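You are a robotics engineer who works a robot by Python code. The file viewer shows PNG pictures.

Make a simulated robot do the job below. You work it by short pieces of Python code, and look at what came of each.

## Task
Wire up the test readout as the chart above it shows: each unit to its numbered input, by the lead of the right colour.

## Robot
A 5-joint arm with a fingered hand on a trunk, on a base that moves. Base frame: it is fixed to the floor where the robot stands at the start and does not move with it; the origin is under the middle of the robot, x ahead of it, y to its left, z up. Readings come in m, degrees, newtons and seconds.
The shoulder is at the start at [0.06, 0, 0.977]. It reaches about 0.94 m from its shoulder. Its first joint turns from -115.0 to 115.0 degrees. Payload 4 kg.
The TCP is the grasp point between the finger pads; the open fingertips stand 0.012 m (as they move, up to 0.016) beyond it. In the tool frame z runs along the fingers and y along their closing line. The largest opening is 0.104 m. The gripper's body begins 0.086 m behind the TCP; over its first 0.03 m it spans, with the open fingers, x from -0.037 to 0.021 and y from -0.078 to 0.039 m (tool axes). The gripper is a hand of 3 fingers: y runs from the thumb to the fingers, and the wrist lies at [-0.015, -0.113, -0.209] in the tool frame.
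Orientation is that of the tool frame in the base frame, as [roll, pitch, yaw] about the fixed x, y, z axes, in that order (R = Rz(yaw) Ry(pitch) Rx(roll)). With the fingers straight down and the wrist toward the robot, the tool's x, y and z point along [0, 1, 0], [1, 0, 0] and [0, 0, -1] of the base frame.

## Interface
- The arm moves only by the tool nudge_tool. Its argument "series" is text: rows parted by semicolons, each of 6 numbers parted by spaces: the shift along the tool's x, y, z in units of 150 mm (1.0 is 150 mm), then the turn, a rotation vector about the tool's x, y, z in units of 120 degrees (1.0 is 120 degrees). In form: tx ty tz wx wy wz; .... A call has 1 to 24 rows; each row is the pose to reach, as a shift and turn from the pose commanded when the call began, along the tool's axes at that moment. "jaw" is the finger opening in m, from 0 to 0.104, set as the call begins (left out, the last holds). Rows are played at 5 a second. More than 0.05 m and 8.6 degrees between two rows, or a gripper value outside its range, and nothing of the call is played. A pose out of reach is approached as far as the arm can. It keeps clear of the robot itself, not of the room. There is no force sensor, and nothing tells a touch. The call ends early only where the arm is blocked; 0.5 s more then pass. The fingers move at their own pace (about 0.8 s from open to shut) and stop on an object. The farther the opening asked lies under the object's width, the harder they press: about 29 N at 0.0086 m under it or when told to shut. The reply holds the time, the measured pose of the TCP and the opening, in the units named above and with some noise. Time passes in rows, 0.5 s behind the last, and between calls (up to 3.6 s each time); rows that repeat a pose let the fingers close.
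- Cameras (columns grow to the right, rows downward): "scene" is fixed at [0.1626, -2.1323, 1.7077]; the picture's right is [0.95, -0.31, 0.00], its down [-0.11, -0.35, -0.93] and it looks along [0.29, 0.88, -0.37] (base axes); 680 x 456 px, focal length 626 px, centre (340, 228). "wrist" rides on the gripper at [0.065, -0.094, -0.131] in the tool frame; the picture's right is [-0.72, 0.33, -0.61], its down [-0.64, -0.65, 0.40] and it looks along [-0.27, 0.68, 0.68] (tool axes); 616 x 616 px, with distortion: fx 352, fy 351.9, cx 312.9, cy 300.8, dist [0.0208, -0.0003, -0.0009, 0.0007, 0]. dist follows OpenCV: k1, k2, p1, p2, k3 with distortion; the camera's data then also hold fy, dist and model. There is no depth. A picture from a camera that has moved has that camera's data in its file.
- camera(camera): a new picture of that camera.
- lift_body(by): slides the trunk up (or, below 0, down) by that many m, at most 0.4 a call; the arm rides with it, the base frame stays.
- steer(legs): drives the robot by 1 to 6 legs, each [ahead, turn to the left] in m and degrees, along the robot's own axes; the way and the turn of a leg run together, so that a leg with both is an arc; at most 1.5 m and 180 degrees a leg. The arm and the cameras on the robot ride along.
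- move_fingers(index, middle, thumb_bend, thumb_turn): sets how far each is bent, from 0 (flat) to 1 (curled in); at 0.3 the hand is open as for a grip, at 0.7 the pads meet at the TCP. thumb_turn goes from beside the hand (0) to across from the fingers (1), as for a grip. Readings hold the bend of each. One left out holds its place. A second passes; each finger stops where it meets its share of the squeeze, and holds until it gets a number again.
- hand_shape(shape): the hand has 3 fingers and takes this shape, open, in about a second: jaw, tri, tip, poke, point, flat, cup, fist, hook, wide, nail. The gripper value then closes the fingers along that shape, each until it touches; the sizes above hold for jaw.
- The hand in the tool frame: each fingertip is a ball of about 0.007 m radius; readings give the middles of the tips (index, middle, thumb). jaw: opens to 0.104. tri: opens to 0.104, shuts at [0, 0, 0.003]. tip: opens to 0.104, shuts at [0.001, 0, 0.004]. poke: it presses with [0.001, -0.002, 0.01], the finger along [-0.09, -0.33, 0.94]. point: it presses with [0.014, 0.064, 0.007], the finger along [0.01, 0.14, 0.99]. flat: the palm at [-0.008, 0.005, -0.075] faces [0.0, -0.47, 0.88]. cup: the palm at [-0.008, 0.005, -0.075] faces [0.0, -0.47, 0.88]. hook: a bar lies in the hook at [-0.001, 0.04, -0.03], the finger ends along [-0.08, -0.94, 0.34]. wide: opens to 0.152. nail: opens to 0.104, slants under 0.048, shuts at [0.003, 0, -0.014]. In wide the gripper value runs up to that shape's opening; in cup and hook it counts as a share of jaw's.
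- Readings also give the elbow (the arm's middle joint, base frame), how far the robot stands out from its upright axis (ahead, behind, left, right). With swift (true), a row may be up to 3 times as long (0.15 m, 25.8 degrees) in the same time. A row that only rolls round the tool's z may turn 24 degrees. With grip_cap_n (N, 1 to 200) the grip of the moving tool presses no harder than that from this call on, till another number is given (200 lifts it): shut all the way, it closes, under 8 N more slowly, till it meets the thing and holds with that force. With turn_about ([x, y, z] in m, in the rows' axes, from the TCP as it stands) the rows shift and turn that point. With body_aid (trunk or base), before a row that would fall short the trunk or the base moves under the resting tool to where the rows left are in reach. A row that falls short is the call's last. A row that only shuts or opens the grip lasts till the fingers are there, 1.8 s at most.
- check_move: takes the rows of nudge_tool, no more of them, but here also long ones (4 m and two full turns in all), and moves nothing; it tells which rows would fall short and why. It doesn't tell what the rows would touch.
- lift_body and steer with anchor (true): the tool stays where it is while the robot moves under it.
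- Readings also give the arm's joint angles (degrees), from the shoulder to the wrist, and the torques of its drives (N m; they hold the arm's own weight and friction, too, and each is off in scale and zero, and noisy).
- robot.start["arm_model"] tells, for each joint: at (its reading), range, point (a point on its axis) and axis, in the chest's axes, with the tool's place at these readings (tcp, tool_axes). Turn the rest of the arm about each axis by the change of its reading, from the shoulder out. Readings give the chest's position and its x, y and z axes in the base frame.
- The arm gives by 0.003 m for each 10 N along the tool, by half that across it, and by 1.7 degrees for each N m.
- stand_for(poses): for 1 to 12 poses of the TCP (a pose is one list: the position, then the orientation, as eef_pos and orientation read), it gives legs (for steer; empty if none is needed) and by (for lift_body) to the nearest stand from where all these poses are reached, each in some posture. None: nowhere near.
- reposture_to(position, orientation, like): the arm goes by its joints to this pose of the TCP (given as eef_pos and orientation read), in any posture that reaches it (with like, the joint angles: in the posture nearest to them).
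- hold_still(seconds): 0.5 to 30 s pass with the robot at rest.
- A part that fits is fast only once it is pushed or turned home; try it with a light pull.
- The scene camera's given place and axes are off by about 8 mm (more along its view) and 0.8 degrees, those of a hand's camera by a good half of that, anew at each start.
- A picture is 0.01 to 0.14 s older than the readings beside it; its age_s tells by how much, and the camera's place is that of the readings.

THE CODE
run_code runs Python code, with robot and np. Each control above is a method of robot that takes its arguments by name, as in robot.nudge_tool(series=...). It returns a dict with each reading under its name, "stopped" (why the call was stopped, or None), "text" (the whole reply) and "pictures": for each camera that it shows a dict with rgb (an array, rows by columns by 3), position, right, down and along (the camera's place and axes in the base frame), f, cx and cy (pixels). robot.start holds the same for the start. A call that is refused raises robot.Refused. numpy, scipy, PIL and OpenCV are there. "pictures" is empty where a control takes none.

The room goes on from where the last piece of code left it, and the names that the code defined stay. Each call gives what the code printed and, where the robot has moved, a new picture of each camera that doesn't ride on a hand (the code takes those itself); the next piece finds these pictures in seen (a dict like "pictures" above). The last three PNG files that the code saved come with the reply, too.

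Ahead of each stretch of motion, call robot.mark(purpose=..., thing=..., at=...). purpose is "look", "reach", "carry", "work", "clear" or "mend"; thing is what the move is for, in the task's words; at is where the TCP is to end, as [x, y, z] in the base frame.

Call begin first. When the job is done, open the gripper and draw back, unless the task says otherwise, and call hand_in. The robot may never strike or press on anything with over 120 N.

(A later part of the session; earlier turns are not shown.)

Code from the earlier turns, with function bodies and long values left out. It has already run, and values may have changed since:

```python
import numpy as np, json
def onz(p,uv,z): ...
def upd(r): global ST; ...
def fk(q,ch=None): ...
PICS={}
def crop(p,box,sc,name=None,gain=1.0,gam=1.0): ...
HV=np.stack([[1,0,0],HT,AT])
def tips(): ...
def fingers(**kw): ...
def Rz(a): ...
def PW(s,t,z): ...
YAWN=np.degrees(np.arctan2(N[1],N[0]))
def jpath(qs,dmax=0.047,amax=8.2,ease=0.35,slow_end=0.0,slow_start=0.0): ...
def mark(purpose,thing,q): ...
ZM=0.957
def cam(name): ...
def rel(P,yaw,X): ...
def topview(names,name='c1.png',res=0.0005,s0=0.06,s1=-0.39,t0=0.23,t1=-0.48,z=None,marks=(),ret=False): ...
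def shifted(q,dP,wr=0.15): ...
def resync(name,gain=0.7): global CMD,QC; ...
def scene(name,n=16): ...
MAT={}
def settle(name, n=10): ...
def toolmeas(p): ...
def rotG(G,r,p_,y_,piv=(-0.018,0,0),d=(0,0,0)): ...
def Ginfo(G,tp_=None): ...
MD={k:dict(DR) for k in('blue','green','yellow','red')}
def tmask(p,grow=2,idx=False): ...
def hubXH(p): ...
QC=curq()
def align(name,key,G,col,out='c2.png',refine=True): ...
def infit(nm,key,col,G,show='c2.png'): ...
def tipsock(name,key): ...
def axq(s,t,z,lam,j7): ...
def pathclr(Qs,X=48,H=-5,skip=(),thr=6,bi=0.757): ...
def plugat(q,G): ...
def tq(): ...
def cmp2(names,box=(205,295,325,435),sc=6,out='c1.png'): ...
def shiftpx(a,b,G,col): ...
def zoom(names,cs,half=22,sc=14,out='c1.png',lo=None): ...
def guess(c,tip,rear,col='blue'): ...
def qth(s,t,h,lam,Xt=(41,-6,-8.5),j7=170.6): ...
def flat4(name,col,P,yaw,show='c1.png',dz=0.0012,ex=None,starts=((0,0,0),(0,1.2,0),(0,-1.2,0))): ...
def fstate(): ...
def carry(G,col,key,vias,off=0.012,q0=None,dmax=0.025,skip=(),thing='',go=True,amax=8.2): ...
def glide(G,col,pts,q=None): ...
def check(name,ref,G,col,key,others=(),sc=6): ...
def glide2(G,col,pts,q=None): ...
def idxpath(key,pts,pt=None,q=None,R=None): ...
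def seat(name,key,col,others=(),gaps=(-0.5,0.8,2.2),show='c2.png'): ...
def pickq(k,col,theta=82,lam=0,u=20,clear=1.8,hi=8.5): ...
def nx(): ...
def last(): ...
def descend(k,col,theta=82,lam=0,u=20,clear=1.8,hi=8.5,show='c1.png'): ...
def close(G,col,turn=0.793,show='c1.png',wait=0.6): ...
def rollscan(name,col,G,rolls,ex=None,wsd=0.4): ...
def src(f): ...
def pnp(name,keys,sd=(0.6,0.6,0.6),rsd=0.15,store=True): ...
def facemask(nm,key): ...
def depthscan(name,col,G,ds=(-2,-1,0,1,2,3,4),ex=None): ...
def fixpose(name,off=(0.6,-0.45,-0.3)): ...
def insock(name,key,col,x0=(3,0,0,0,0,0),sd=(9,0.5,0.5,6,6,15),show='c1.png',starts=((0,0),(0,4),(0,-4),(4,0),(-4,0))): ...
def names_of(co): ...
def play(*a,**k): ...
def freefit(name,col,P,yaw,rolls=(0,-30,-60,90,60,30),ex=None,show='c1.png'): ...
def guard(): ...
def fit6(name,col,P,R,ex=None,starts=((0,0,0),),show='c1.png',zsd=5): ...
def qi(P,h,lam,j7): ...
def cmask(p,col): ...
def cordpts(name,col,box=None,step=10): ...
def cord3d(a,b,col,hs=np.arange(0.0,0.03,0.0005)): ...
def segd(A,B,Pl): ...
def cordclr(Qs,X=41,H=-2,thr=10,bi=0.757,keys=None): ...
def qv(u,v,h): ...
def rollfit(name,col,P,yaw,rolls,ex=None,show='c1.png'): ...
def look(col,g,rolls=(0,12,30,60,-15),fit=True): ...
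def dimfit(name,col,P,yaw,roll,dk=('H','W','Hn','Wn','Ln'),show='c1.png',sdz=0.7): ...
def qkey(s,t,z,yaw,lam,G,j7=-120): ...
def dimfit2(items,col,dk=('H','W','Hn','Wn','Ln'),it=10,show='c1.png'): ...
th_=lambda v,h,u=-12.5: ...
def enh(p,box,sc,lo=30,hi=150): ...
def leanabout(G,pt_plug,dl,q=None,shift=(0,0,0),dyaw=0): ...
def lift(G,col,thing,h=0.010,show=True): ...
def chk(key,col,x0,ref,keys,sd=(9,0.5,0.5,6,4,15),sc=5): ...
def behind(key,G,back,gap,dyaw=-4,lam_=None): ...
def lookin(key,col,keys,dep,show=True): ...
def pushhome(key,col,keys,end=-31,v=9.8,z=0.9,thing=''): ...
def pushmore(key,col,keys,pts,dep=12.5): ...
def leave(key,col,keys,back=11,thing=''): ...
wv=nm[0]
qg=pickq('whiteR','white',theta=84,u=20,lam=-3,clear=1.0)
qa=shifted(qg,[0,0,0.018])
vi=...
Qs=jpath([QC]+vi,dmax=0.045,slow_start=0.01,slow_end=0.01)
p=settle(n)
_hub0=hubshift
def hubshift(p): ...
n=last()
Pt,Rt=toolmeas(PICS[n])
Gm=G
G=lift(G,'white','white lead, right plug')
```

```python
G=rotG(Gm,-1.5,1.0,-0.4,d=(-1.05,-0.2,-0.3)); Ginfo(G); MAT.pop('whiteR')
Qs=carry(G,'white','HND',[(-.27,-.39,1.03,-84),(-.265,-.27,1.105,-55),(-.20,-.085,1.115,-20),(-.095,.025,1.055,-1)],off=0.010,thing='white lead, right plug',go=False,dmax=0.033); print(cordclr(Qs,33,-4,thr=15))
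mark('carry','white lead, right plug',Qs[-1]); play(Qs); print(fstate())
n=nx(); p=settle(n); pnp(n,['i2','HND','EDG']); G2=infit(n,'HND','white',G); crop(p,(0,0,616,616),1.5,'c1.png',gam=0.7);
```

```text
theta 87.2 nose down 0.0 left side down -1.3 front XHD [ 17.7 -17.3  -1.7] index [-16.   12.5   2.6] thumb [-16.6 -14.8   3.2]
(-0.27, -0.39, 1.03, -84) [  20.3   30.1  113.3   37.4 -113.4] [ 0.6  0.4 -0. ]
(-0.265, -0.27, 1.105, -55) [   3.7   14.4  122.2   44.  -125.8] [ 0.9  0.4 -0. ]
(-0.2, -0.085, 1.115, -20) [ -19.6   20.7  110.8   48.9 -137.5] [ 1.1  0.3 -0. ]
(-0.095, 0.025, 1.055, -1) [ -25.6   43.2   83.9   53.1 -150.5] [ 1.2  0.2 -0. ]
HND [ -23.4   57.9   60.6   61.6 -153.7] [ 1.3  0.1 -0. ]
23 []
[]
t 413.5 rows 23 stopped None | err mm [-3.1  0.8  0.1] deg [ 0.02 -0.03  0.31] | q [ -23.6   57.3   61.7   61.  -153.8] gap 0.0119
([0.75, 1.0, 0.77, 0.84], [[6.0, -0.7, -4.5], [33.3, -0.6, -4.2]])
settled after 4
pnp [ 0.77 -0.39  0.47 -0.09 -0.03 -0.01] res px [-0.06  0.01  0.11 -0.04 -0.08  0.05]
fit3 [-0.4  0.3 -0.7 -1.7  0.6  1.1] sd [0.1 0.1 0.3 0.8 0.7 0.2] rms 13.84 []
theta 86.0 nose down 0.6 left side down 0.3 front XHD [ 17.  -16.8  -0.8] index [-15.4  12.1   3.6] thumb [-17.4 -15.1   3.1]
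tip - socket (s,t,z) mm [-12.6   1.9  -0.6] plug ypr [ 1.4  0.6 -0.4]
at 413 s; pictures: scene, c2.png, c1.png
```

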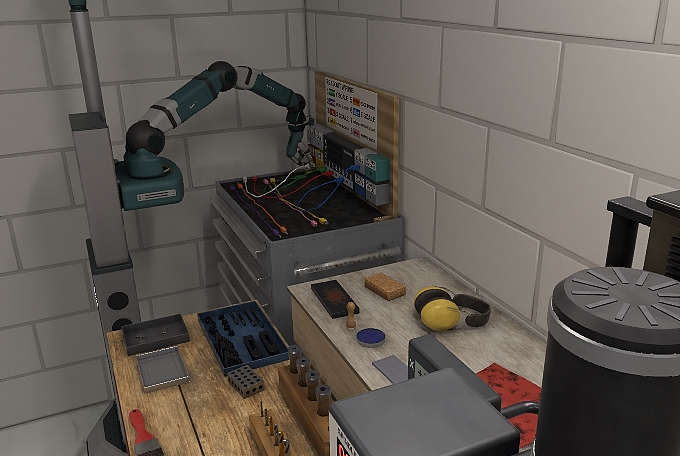

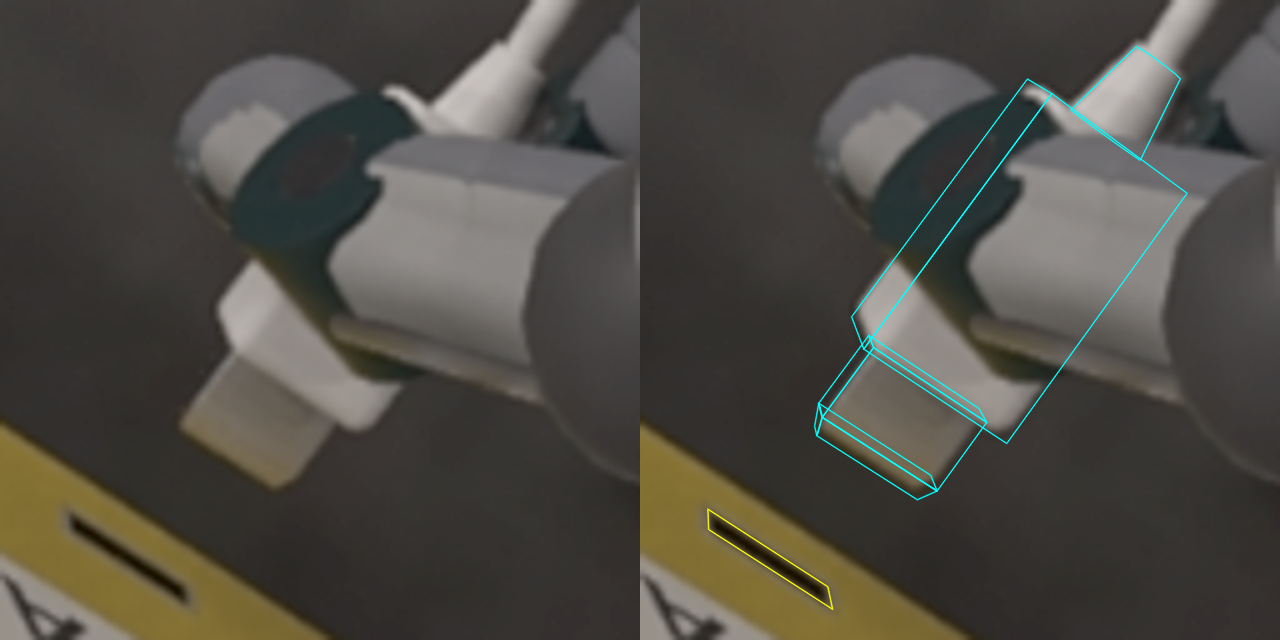

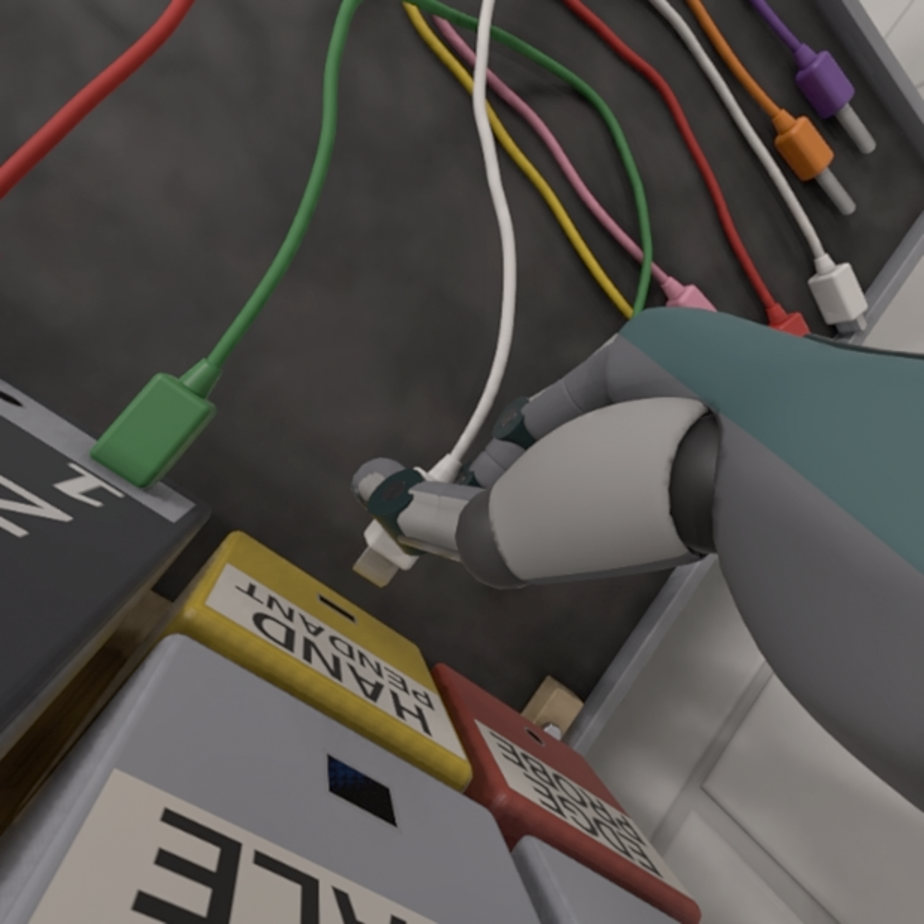

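```python
n=last(); PICS[n].pop('tm',None); PICS[n].pop('tp',None); pnp(n,['i2','HND','Y','EDG']); e=align(n,'HND',G2,'white',out='c2.png')*1000
G=G2; ref=n; dt,dz=-e[1]-0.1,-e[2]-0.1
Qs=glide2(G,'white',[(4,dt*.6,dz*.6,-0.8),(-e[0]-3,dt,dz,-1.4),(-e[0]-1,dt,dz,-1.4),(-e[0]+0.5,dt,dz,-1.4),(-e[0]+2,dt,dz,-1.4),(-e[0]+3.3,dt,dz,-1.4),(-e[0]+4.6,dt,dz,-1.4)]); mark('work','white plug into the hand pendant',Qs[-1]); play(Qs)
G2,x_=chk('HND','white',(3,0,0,0,0,0),ref,['i2','Y'],sc=5)
```

```text
pnp [ 0.77 -0.5   0.41  0.05 -0.08  0.03] res px [-0.11 -0.    0.3   0.1  -0.05 -0.06 -0.11  0.05]
tip - socket (s,t,z) mm [-12.6   1.8  -0.7] plug ypr [ 1.4  0.5 -0.2]
t 415.3 rows 7 stopped None | err mm [-4.6  1.1  0.4] deg [ 0.02 -0.03  0.31] | q [ -23.    60.7   55.    64.3 -153. ] gap 0.0121
settled after 2
pnp [ 0.33 -0.61 -0.18  0.05  0.04 -0.01] res px [ 0.   -0.   -0.02 -0.  ]
[  2.74 -25.21  -8.69  -0.85  -0.35] axial 2.4 N ([0.75, 1.0, 0.78, 0.85], [[6.0, 1.0, -4.5], [33.0, 2.0, -4.4]]) [31.2 -4.2]
insock depth,t,z,roll,pitch,yaw [ 1.8  0.4 -0.1 -0.8 -1.2 -0.2] rms 17.12 [(211, [1.8, 0.4, -0.1, -0.6, -1.5, -0.3]), (466, [1.8, 0.5, -0.1, -0.5, -1.1, -0.2])]
theta 86.3 nose down -1.3 left side down 0.9 front XHD [ 17.1 -15.7  -0.4] index [-15.8  12.1   4.6] thumb [-18.5 -14.8   4.2]
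at 415 s; pictures: scene, c2.png, c1.png
```

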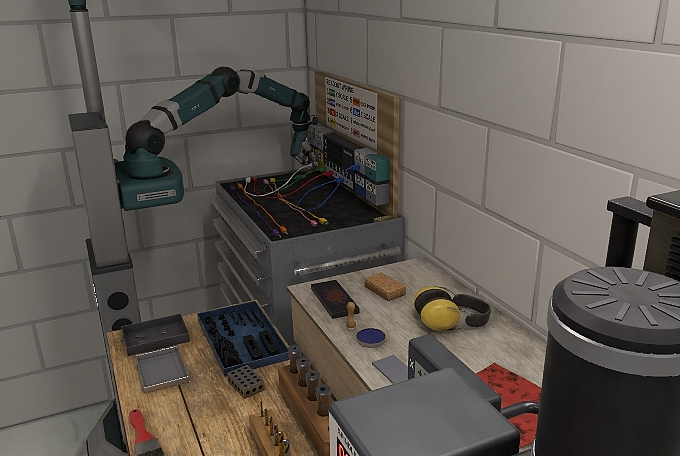

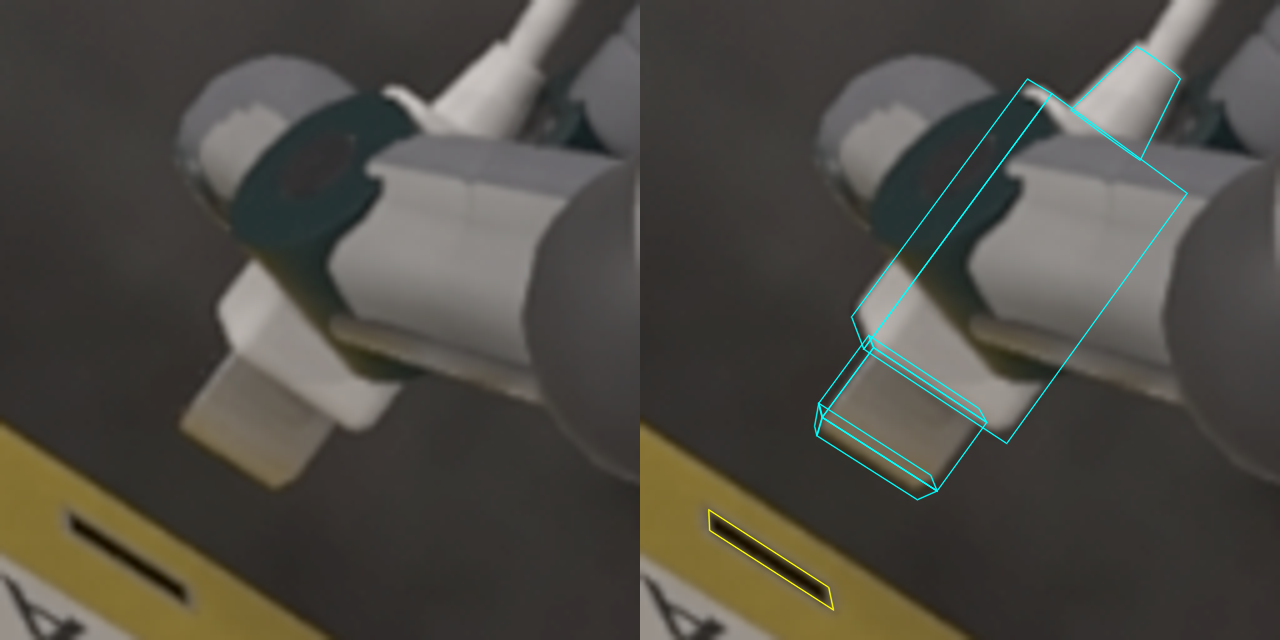

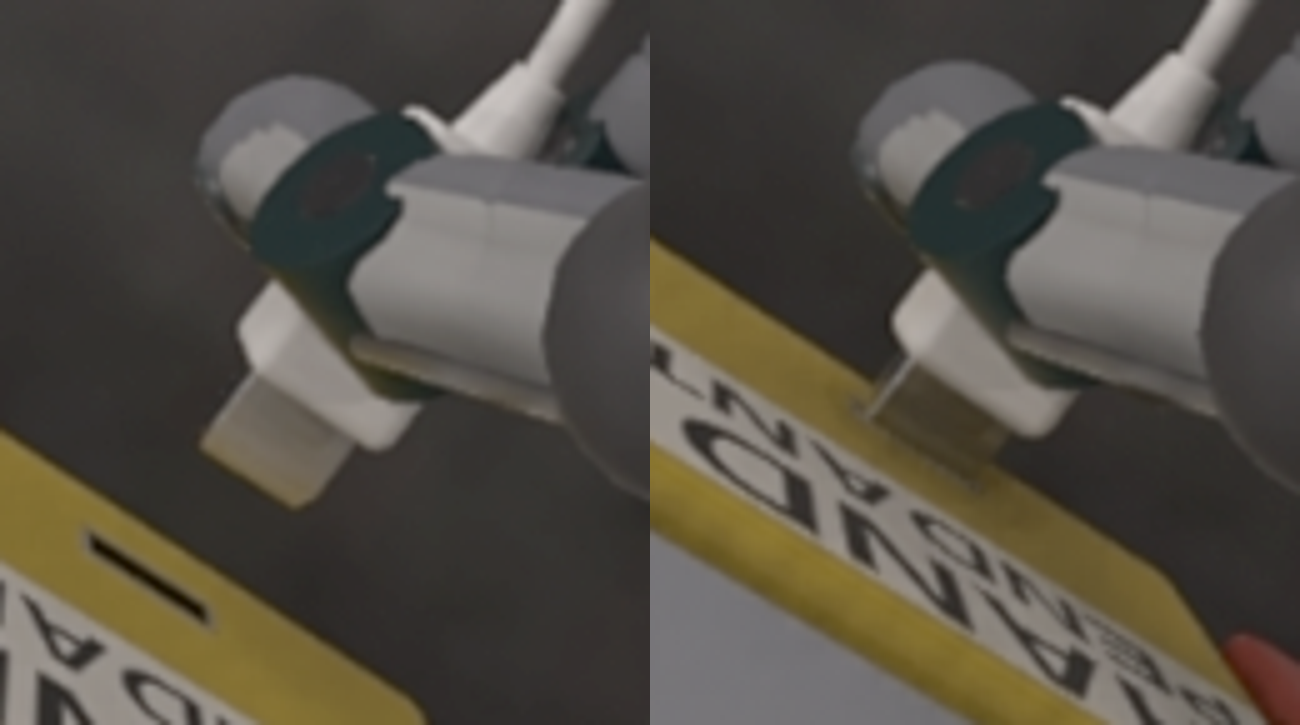

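```python
G=G2; ref=last(); Qs=[leanabout(G,(-16,0,3),0,shift=s_,dyaw=y_) for s_,y_ in (((0.8,-0.4,0),0.8),((1.6,-0.6,0),1.2),((2.4,0,0),-0.6),((3.1,0.2,0),-1.0),((3.8,-0.4,0),0.6),((4.5,-0.3,0),0.2))]; print(pathclr(Qs,33,0,thr=12)); play(Qs)
G2,x_=chk('HND','white',(4,0,0,0,0,0),ref,['i2','Y'],sc=5)
```

```text
[(1.9, 'th3', 'units', 5), (4.7, 'idx1', 'units', 5), (6.4, 'th1', 'units', 5), (7.1, 'th2', 'units', 5)]
t 417.0 rows 6 stopped None | err mm [-2.7  1.7  0.4] deg [-0.01  0.06  0.51] | q [ -22.8   62.    52.5   65.6 -153.6] gap 0.0179
settled after 2
pnp [ 0.7  -1.01 -0.05  0.04  0.06  0.01] res px [-0.01 -0.   -0.02  0.  ]
[  0.57 -25.39  -7.22  -0.39  -0.21] axial 0.5 N ([0.76, 1.0, 0.83, 0.82], [[5.0, -2.6, -9.1], [33.5, 7.9, -2.9]]) [32.   1.1]
insock depth,t,z,roll,pitch,yaw [ 2.7  0.2 -0.1  2.9 -6.4  1.5] rms 17.30 [(366, [2.7, 0.2, -0.1, 2.7, -6.1, 1.6]), (2040, [2.7, 0.3, -0.2, 2.3, -5.8, 1.7])]
theta 84.9 nose down -6.5 left side down -2.8 front XHD [17.5 -9.9  0.1] index [-5.1 13.5  9.2] thumb [-18.8 -14.1   5.9]
at 417 s; pictures: scene, c1.png
```

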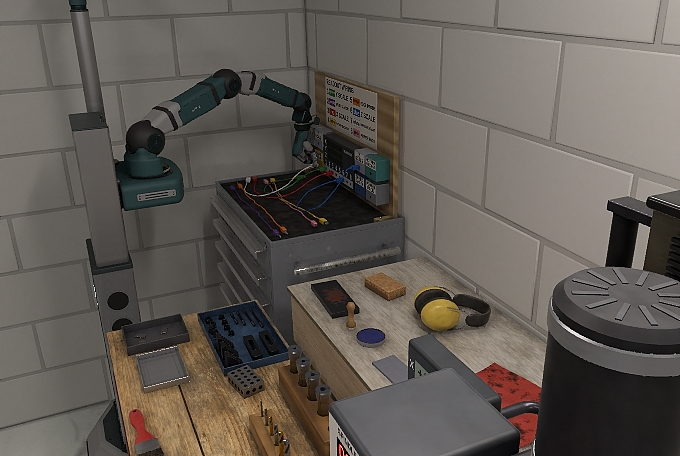

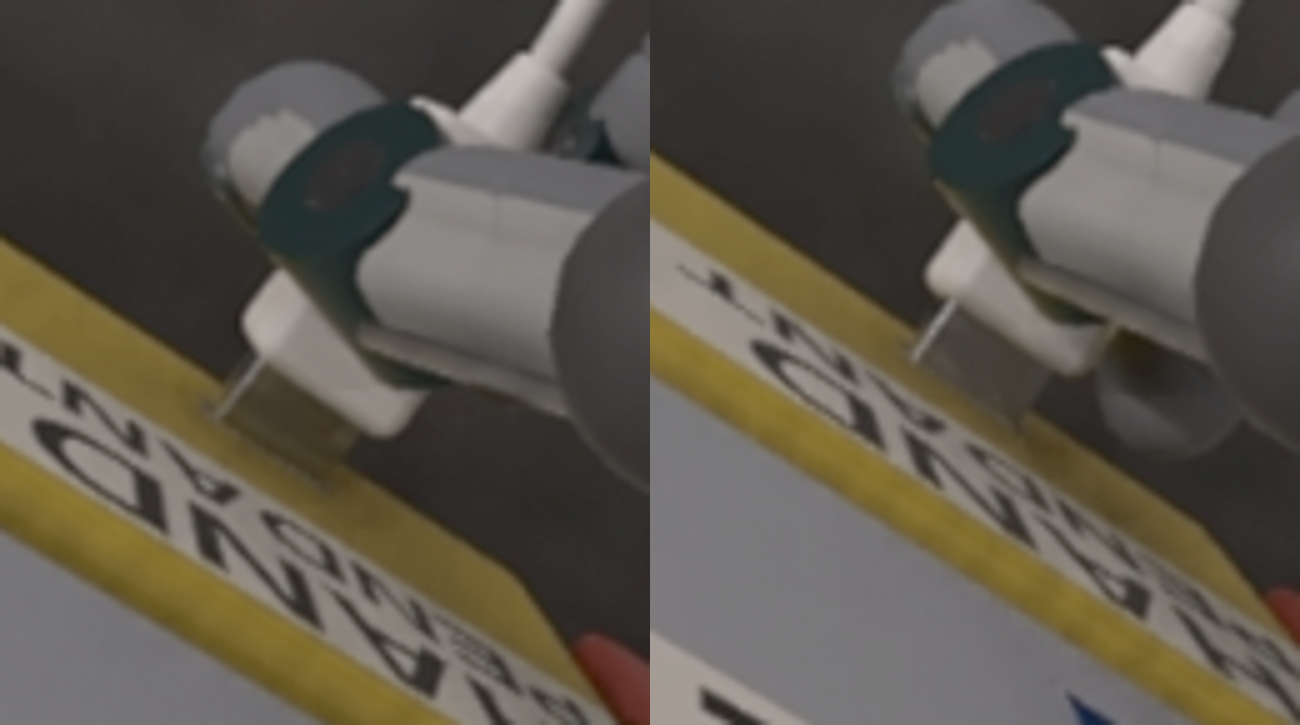

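```python
print(tipsock(last(),'HND')); ref=last(); Qs=[leanabout(G,(-16,0,3),0,shift=s_) for s_ in ((-1.2,0.3,-0.3),(-2.4,0.6,-0.6),(-3.5,0.8,-0.8))]; mark('mend','white plug into the hand pendant',Qs[-1]); play(Qs); upd(robot.hold_still(seconds=0.6))
G2,x_=chk('HND','white',(2.5,0,0,0,-3,0),ref,['i2','Y'],sc=5); print(tipsock(last(),'HND'))
```

```text
[[-12.4, 12.9, 8.5], [-24.7, -14.8, 2.3]]
t 418.1 rows 3 stopped None | err mm [-2.2  0.8  0.3] deg [0.02 0.02 0.46] | q [ -22.9   61.4   53.8   64.8 -153.4] gap 0.0135
pnp [ 0.53 -0.56  0.03  0.01  0.01  0.05] res px [-0.02  0.01 -0.01 -0.  ]
[  1.21 -25.1   -7.52  -0.22  -0.2 ] axial -0.3 N ([0.75, 1.0, 0.81, 0.84], [[5.2, -0.7, -4.5], [31.5, 6.3, -2.7]]) [30.   0.1]
insock depth,t,z,roll,pitch,yaw [-0.1  0.5  0.  -7.  -0.8 -3.3] rms 18.11 [(742, [-0.1, 0.5, 0.0, -7.5, -0.7, -3.1]), (1888, [-0.1, 0.5, 0.0, -6.8, -1.0, -2.5])]
theta 89.7 nose down -0.9 left side down 7.0 front XHD [ 17.2 -10.4  -2.2] index [-9.6 11.6  3.9] thumb [-16.7 -14.2  -1. ]
[[-17.6, 13.6, 2.3], [-26.2, -12.2, 0.4]]
at 419 s; pictures: scene, c1.png
```

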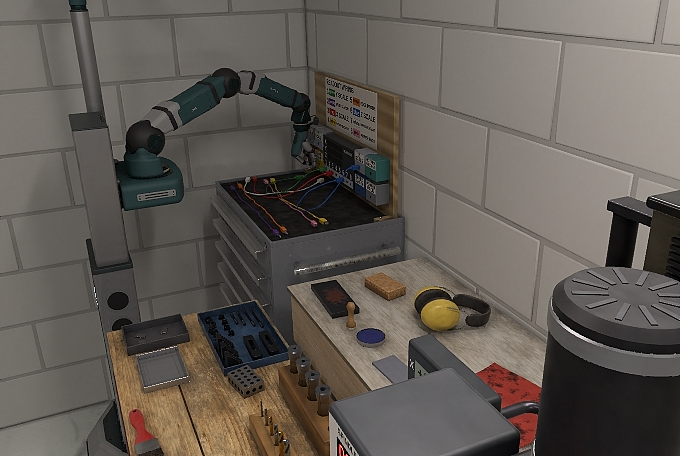

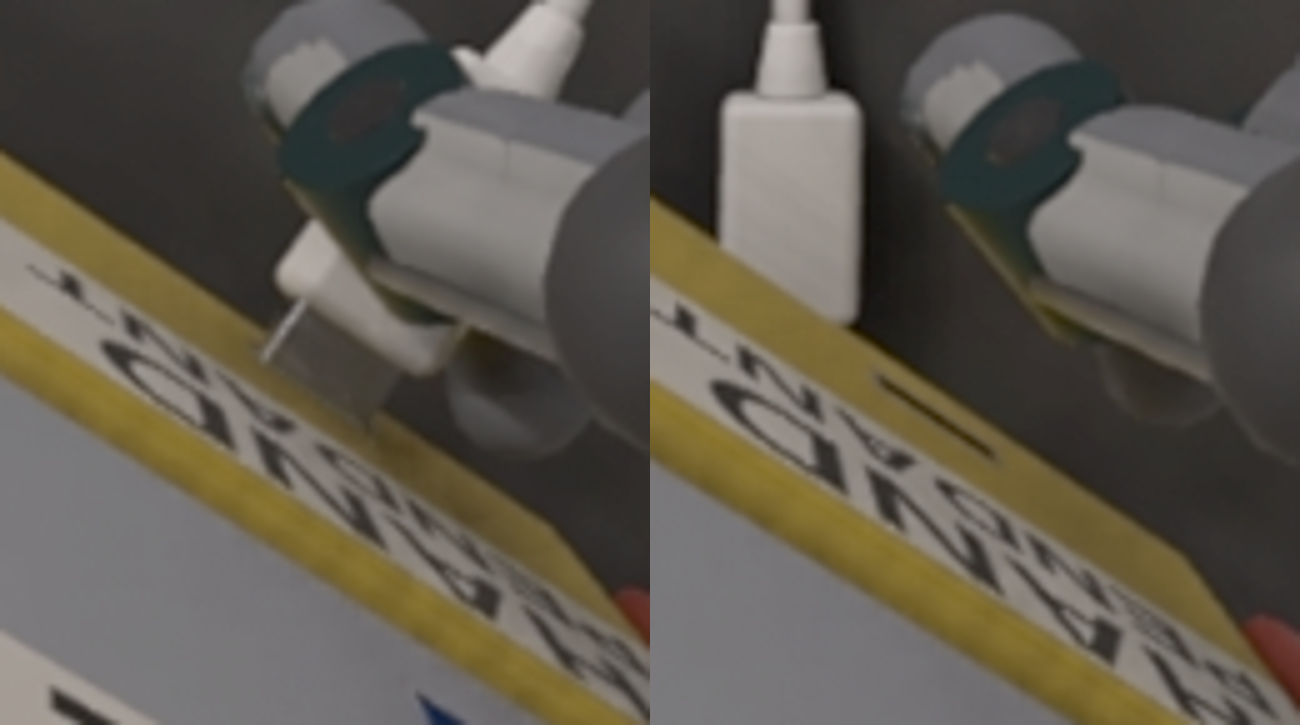

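```python
n=last(); c=cam(n); PL=onz(c,[223,356],ZM+0.007); PB=onz(c,[223,309],ZM+0.007); yL=np.degrees(np.arctan2(*(PL-PB)[[1,0]]))
ex=tmask(PICS[n],2)|facemask(n,'HND'); gW=rollfit(n,'white',PL,yL,(0,12,-12),ex=ex,show=None)
crop(PICS[n],(0,0,616,616),1.5,'c1.png',gam=0.7); c=scene('s_a'); crop(c,(210,150,400,250),6,'c2.png',gam=0.7);
```

```text
[0.0097 0.0287 0.9674] yaw 35.8 roll 2.3 rms 13.45
[0.0099 0.0286 0.9672] yaw 35.4 roll -1.4 rms 13.45
[0.0099 0.0289 0.9674] yaw 35.9 roll -2.6 rms 13.49
at 419 s; pictures: c1.png, c2.png
```

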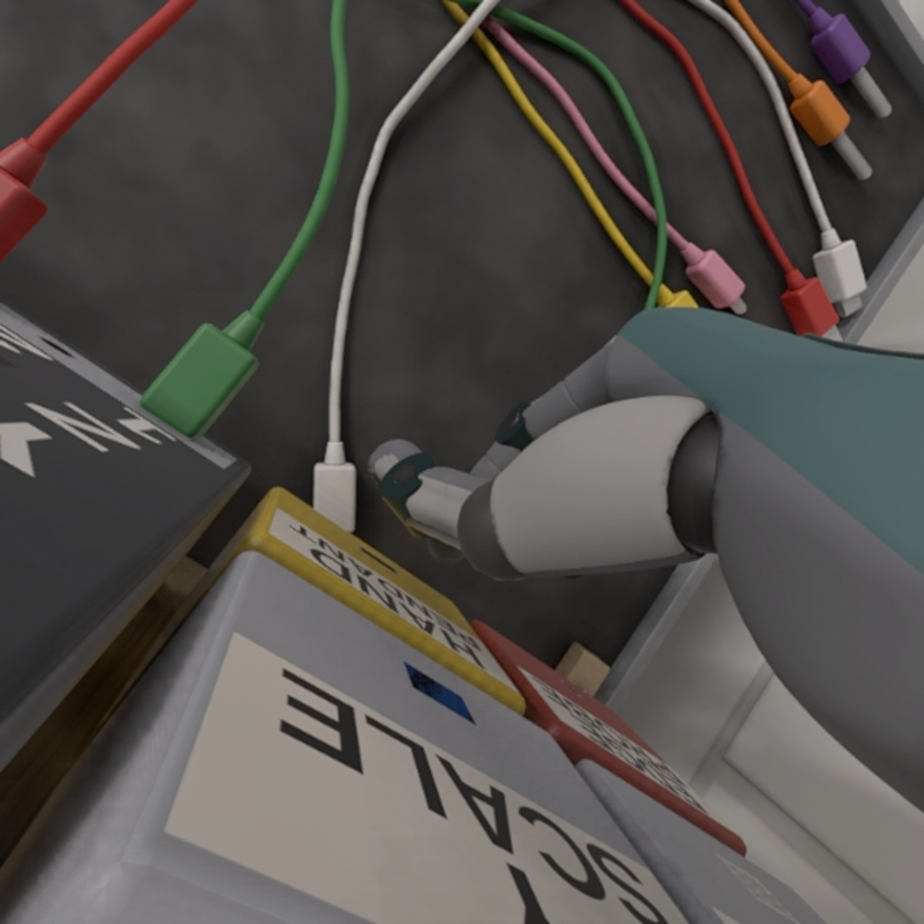

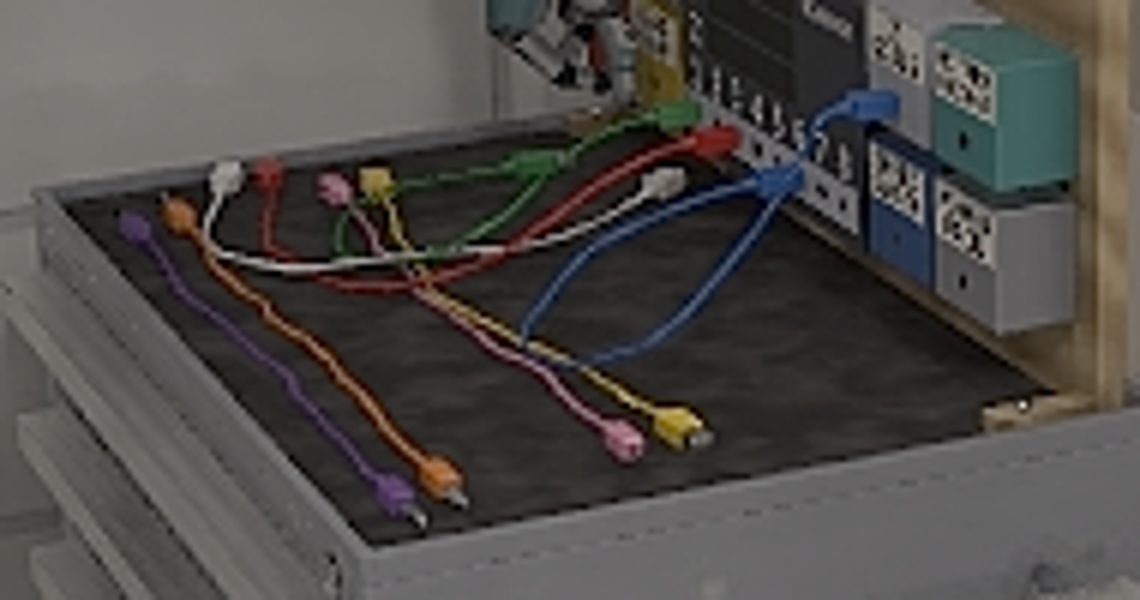

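```python
resync(last(),1.0); MAT['whiteR']=(gW[0],gW[1]); gR=gW; Rg=Rz(gW[1]); j7=-171
for lam in (4,7,10):
    q=qv(-36.5,11.2,8.8+0.08*lam); P_,R_=fk(q); print(lam,q.round(1),'thumb',rel(gW[0],gW[1],P_+R_@HV.T@np.array([31,-7,-6])/1000),pathclr([q],31,-7,thr=7),cordclr([q],31,-7,thr=10))
```

```text
4 [ -19.9   59.3   70.1   46.6 -171. ] thumb [-42.2 -14.6   9.8] [(0.0, 'idx1', 'whiteR.boot', 0), (0.4, 'th1', 'mat', 0), (1.7, 'idx1', 'whiteR', 0), (2.2, 'th1', 'whiteR.boot', 0), (2.3, 'idx1', 'mat', 0), (2.5, 'idx2', 'mat', 0), (6.6, 'mid3', 'mat', 0), (6.6, 'th1', 'whiteR', 0)] []
7 [ -19.9   57.7   73.9   41.4 -171. ] thumb [-42.2 -14.6  10.2] [(0.0, 'idx1', 'whiteR.boot', 0), (0.7, 'th1', 'mat', 0), (1.7, 'idx1', 'whiteR', 0), (1.9, 'idx2', 'mat', 0), (2.3, 'th1', 'whiteR.boot', 0), (2.6, 'idx1', 'mat', 0), (5.0, 'mid3', 'mat', 0), (5.8, 'mid2', 'mat', 0), (5.9, 'idx3', 'mat', 0), (6.6, 'th1', 'whiteR', 0)] []
10 [ -19.9   56.3   77.4   36.2 -171. ] thumb [-42.3 -14.6  10.5] [(0.0, 'idx1', 'whiteR.boot', 0), (1.0, 'th1', 'mat', 0), (1.3, 'idx2', 'mat', 0), (1.7, 'idx1', 'whiteR', 0), (2.4, 'idx1', 'mat', 0), (2.4, 'th1', 'whiteR.boot', 0), (3.5, 'mid3', 'mat', 0), (4.0, 'idx3', 'mat', 0), (4.3, 'mid2', 'mat', 0), (6.6, 'th1', 'whiteR', 0)] []
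at 419 s; pictures: none, as the robot has not moved
```

```python
lam=4; qg=qv(-36.5,12.5,9.0); mark('mend','white lead, right plug',qg); fingers(index=0.757,thumb_bend=0.705,thumb_turn=0.73)
Qs=jpath([QC,shifted(qg,[-0.004,0.004,0.035]),shifted(qg,[0,0,0.012]),qg],dmax=0.025,slow_end=0.005); print(pathclr(Qs,34,-7,thr=5),cordclr(Qs,34,-7,thr=10)); play(Qs)
gW=look('white',gW,rolls=(0,10))
```

```text
bend [0.75, 1.0, 0.72, 0.79] stopped None gap 0.0142 
 tips tool [[5.2, -3.3, -3.2], [-10.1, -6.6, -56.5], [33.3, -10.2, 0.7]] 
 XHD [[5.2, -0.7, -4.5], [-10.1, 28.7, -49.1], [33.3, -8.6, -5.6]]
[(1.0, 'th1', 'mat', 5), (1.3, 'idx1', 'whiteR.boot', 4), (2.1, 'idx1', 'whiteR', 4), (2.2, 'idx1', 'mat', 5), (2.4, 'idx2', 'mat', 5), (4.1, 'th1', 'whiteR.boot', 5), (4.8, 'th1', 'units', 0)] []
t 421.2 rows 6 stopped None | err mm [-0.7  0.4  0.8] deg [ 0.06 -0.16 -0.33] | q [ -20.    59.    70.6   46.2 -170.7] gap 0.0142
settled after 7
w224 t None [  1.32 -24.25  -6.31  -0.36  -0.18] ([0.75, 1.0, 0.7, 0.79], [[4.1, -1.4, -6.1], [33.3, -8.6, -5.6]]) [33.8 -6.7]
[0.0097 0.0287 0.9679] yaw 35.4 roll 7.0 rms 11.60
[0.0098 0.0287 0.9679] yaw 35.4 roll 6.8 rms 11.60
moved [ 0.  -0.1  8. ]
index rel [-36.6  12.8   8.9] by reading [-36.1  13.8   9.6] thumb [-41.8 -15.8   9.3] cmd [-36.6  12.4   9. ]
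at 421 s; pictures: scene, c2.png, c1.png
```

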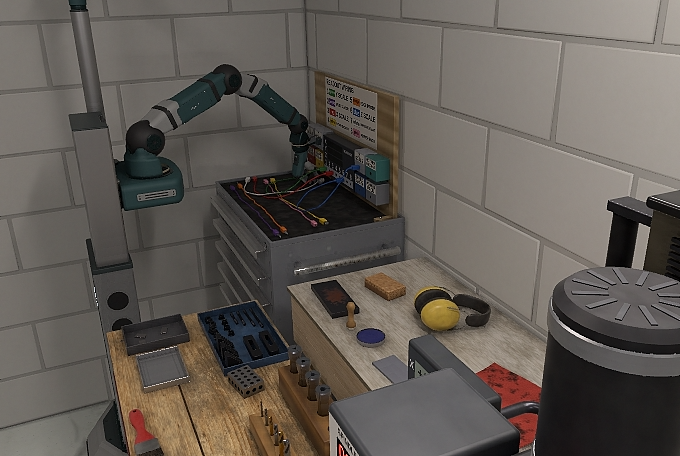

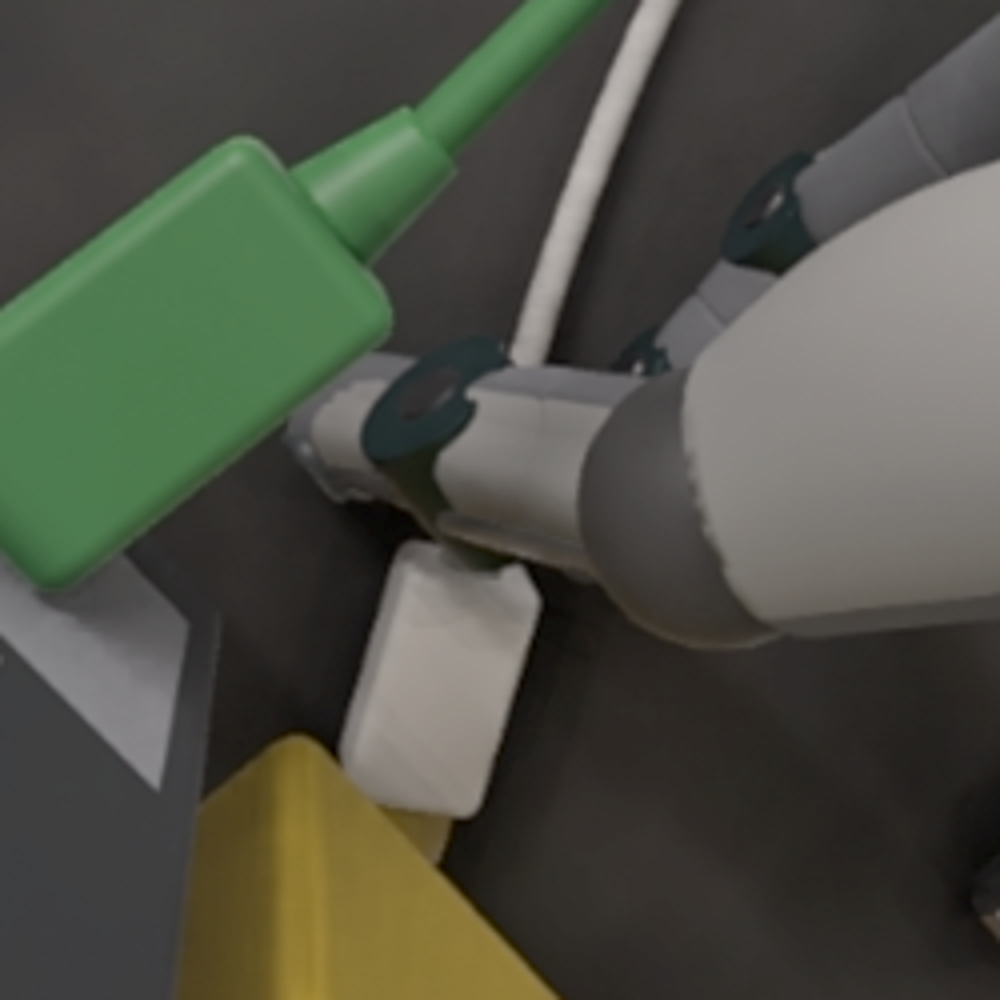

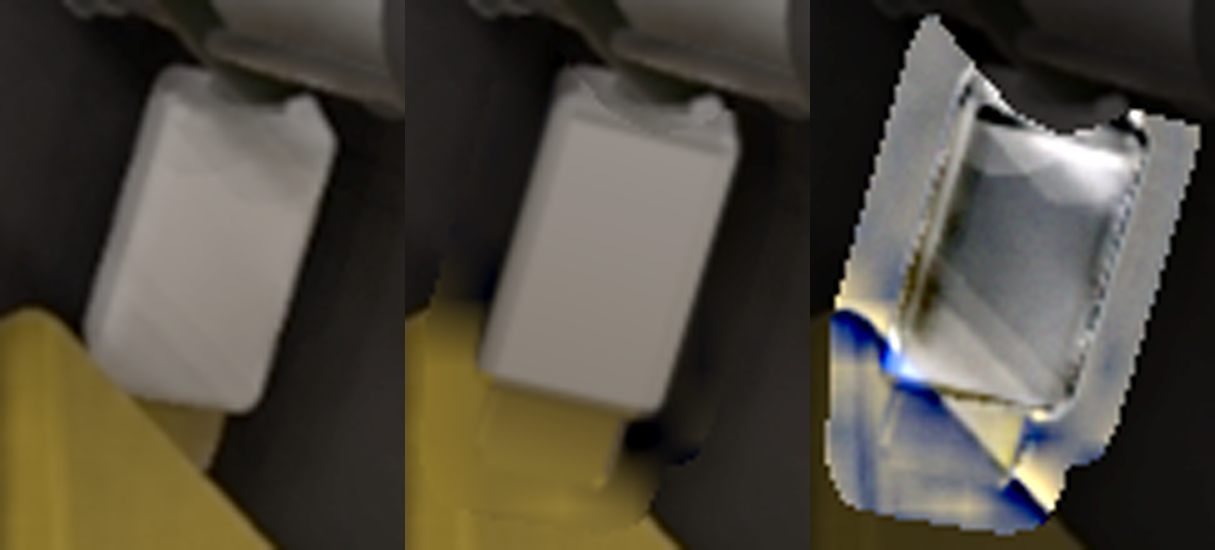

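```python
fingers(thumb_bend=0.72,thumb_turn=0.868)
qa=qi(PW(-0.06,0.026,0),0.0115,3,-165); qb=qi(PW(-0.108,0.036,0),0.0105,0,-148)
Qs=jpath([QC,qa,qb],dmax=0.014,slow_start=0.004,slow_end=0.005); print(pathclr(Qs,24,-6,thr=6,skip=('whiteR',)),cordclr(Qs,24,-6,thr=10)); mark('mend','white lead, right plug',qb); play(Qs)
n=nx(); p=settle(n); print(fstate()); crop(p,(0,0,616,616),1.5,'c1.png',gam=0.7);
```

```text
bend [0.75, 1.0, 0.73, 0.91] stopped None gap 0.0019 
 tips tool [[4.1, -4.8, -4.0], [-10.1, -6.6, -56.5], [20.9, -3.9, 0.5]] 
 XHD [[4.1, -1.4, -6.1], [-10.1, 28.7, -49.1], [20.9, -3.4, -1.9]]
[(-1.7, 'th1', 'mat', 0), (2.6, 'idx1', 'mat', 0), (2.8, 'idx2', 'mat', 0)] []
t 424.6 rows 8 stopped None | err mm [-0.2 -0.4  0.2] deg [ 0.1  -0.08 -0.21] | q [ -25.5   52.3   83.5   44.  -147.8] gap 0.0003
settled after 2
([0.75, 1.0, 0.7, 0.92], [[5.1, -1.0, -4.1], [17.0, -9.1, -2.7]])
at 425 s; pictures: scene, c1.png
```

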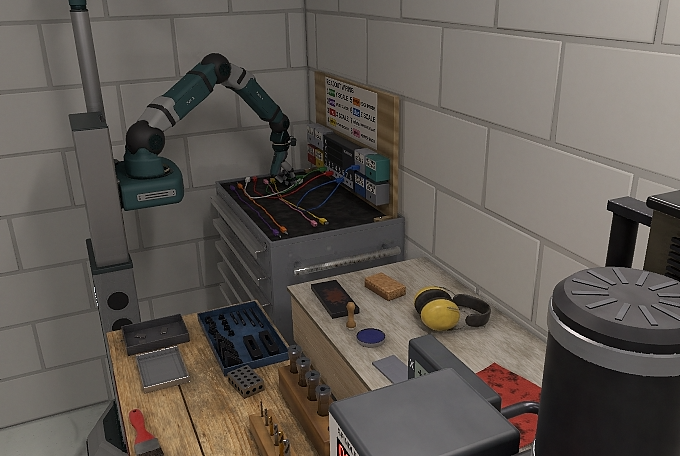

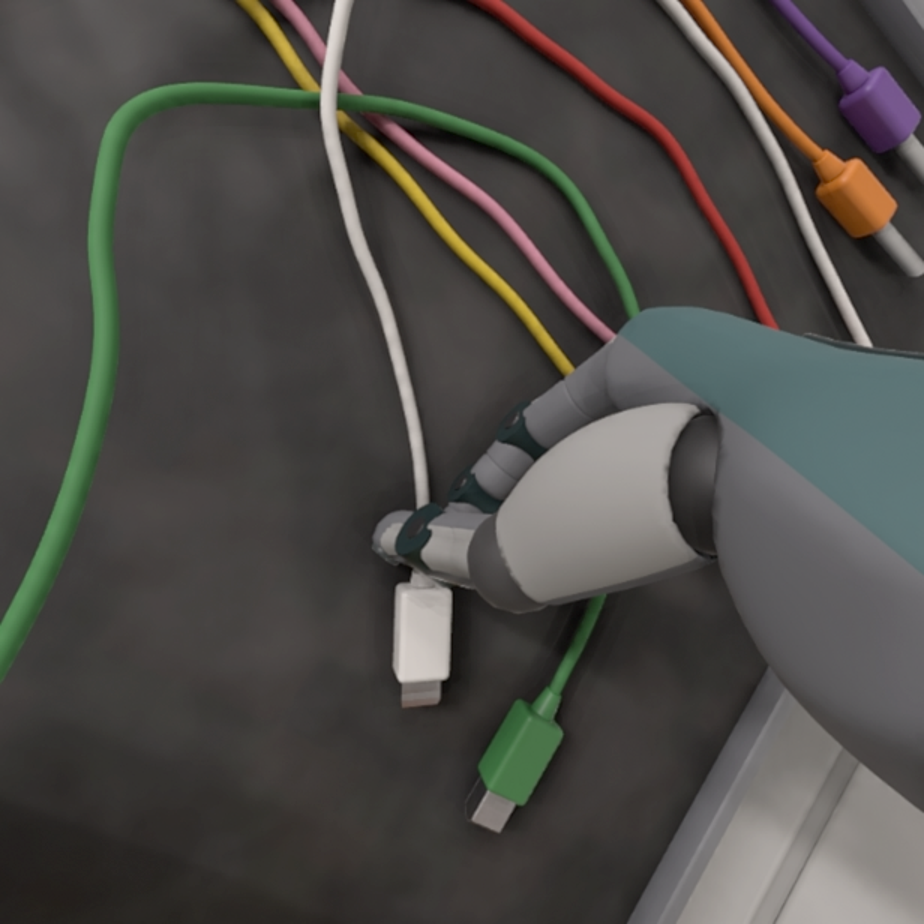

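```python
n=last(); c=cam(n); PL=onz(c,[281,453],ZM+0.011); PB=onz(c,[282,393],ZM+0.011); yL=np.degrees(np.arctan2(*(PL-PB)[[1,0]]))
gW=rollfit(n,'white',PL,yL,(0,12,-12),show=None); gL=rollfit(n,'green',*MAT['greenL'],(0,12,-12),ex=np.zeros((616,616),np.uint8),show=None); MAT['greenL']=gL[:2]
Pt,Rt=toolmeas(PICS[n]); print([rel(gW[0],gW[1],Pt+Rt@t_) for t_ in tips()[[0,2]]])
topview(['w223','w224',n],'c1.png',res=0.0005,s0=0.0,s1=-0.37,t0=0.2,t1=-0.2)
```

```text
[-0.0682  0.0545  0.9673] yaw 32.3 roll 2.1 rms 9.41
[-0.0682  0.0545  0.9673] yaw 32.3 roll 2.1 rms 9.41
[-0.0682  0.0544  0.9675] yaw 32.4 roll 3.6 rms 9.42
[-0.0469  0.1014  0.9672] yaw 0.9 roll 0.4 rms 8.10
[-0.0472  0.101   0.9677] yaw 1.0 roll 5.4 rms 8.25
[-0.0472  0.101   0.9677] yaw 1.0 roll 5.3 rms 8.25
[array([-43.8,   6.4,   9.4]), array([-45. ,  -7.9,   7.9])]
at 425 s; pictures: c1.png
```

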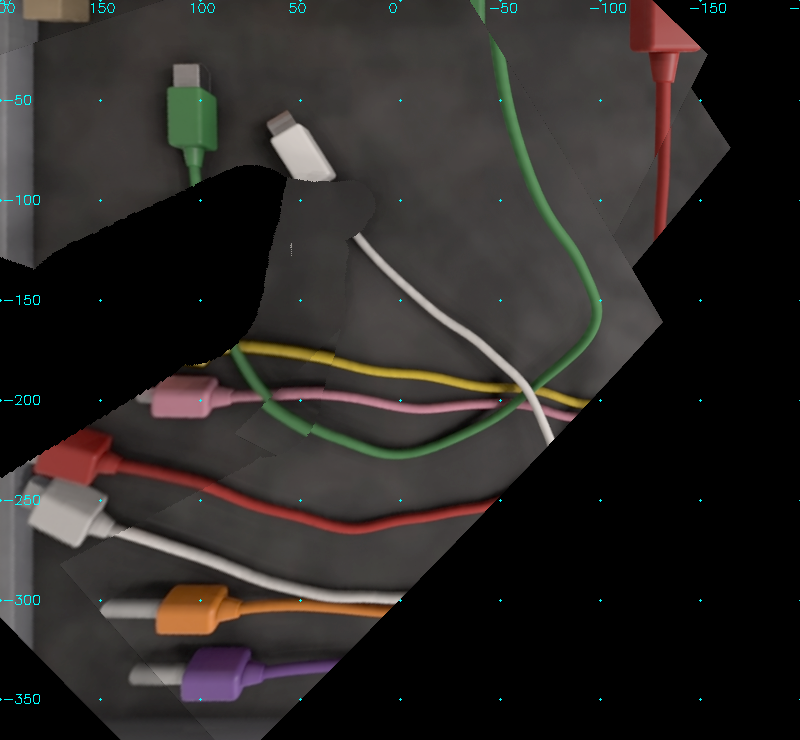

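```python
fingers(index=0.757,thumb_bend=0.705,thumb_turn=0.675); resync(last()); gR=gW; Rg=Rz(gW[1]); lam=2; j7=-171
qg=qv(-17.5,17,8.6); qa=shifted(qg,[0,0,0.014]); Qs=jpath([QC,shifted(QC,[0,0.003,0.012]),qa],dmax=0.02,slow_end=0.006); mark('reach','white lead, right plug',qg); play(Qs)
gW=look('white',gW,rolls=(0,10))
```

```text
bend [0.75, 1.0, 0.7, 0.76] stopped None gap 0.0181 
 tips tool [[5.5, -4.5, -3.7], [-10.1, -6.6, -56.5], [38.4, -9.3, -0.7]] 
 XHD [[5.5, -1.4, -5.7], [-10.1, 28.7, -49.1], [38.4, -7.0, -6.2]]
t 427.0 rows 5 stopped None | err mm [-1.   0.3  0.4] deg [-0.02  0.14  0.04] | q [ -25.8   51.7   82.5   43.9 -170.7] gap 0.02
w226 t None [  1.29 -22.74  -6.3   -0.39  -0.23] ([0.75, 1.0, 0.73, 0.76], [[5.5, -1.4, -5.7], [40.5, -6.8, -8.1]]) [40.3 -6.5]
[-0.0718  0.0579  0.9703] yaw 41.0 roll 80.7 rms 14.77
[-0.0678  0.0528  0.9685] yaw 31.1 roll -12.8 rms 16.69
moved [-1.3  4.8 10.5]
index rel [-14.5  15.6  22.8] by reading [-14.5  15.3  23.1] thumb [-24.1 -18.8  25.5] cmd [-14.2  14.5  22.6]
at 427 s; pictures: scene, c2.png, c1.png
```

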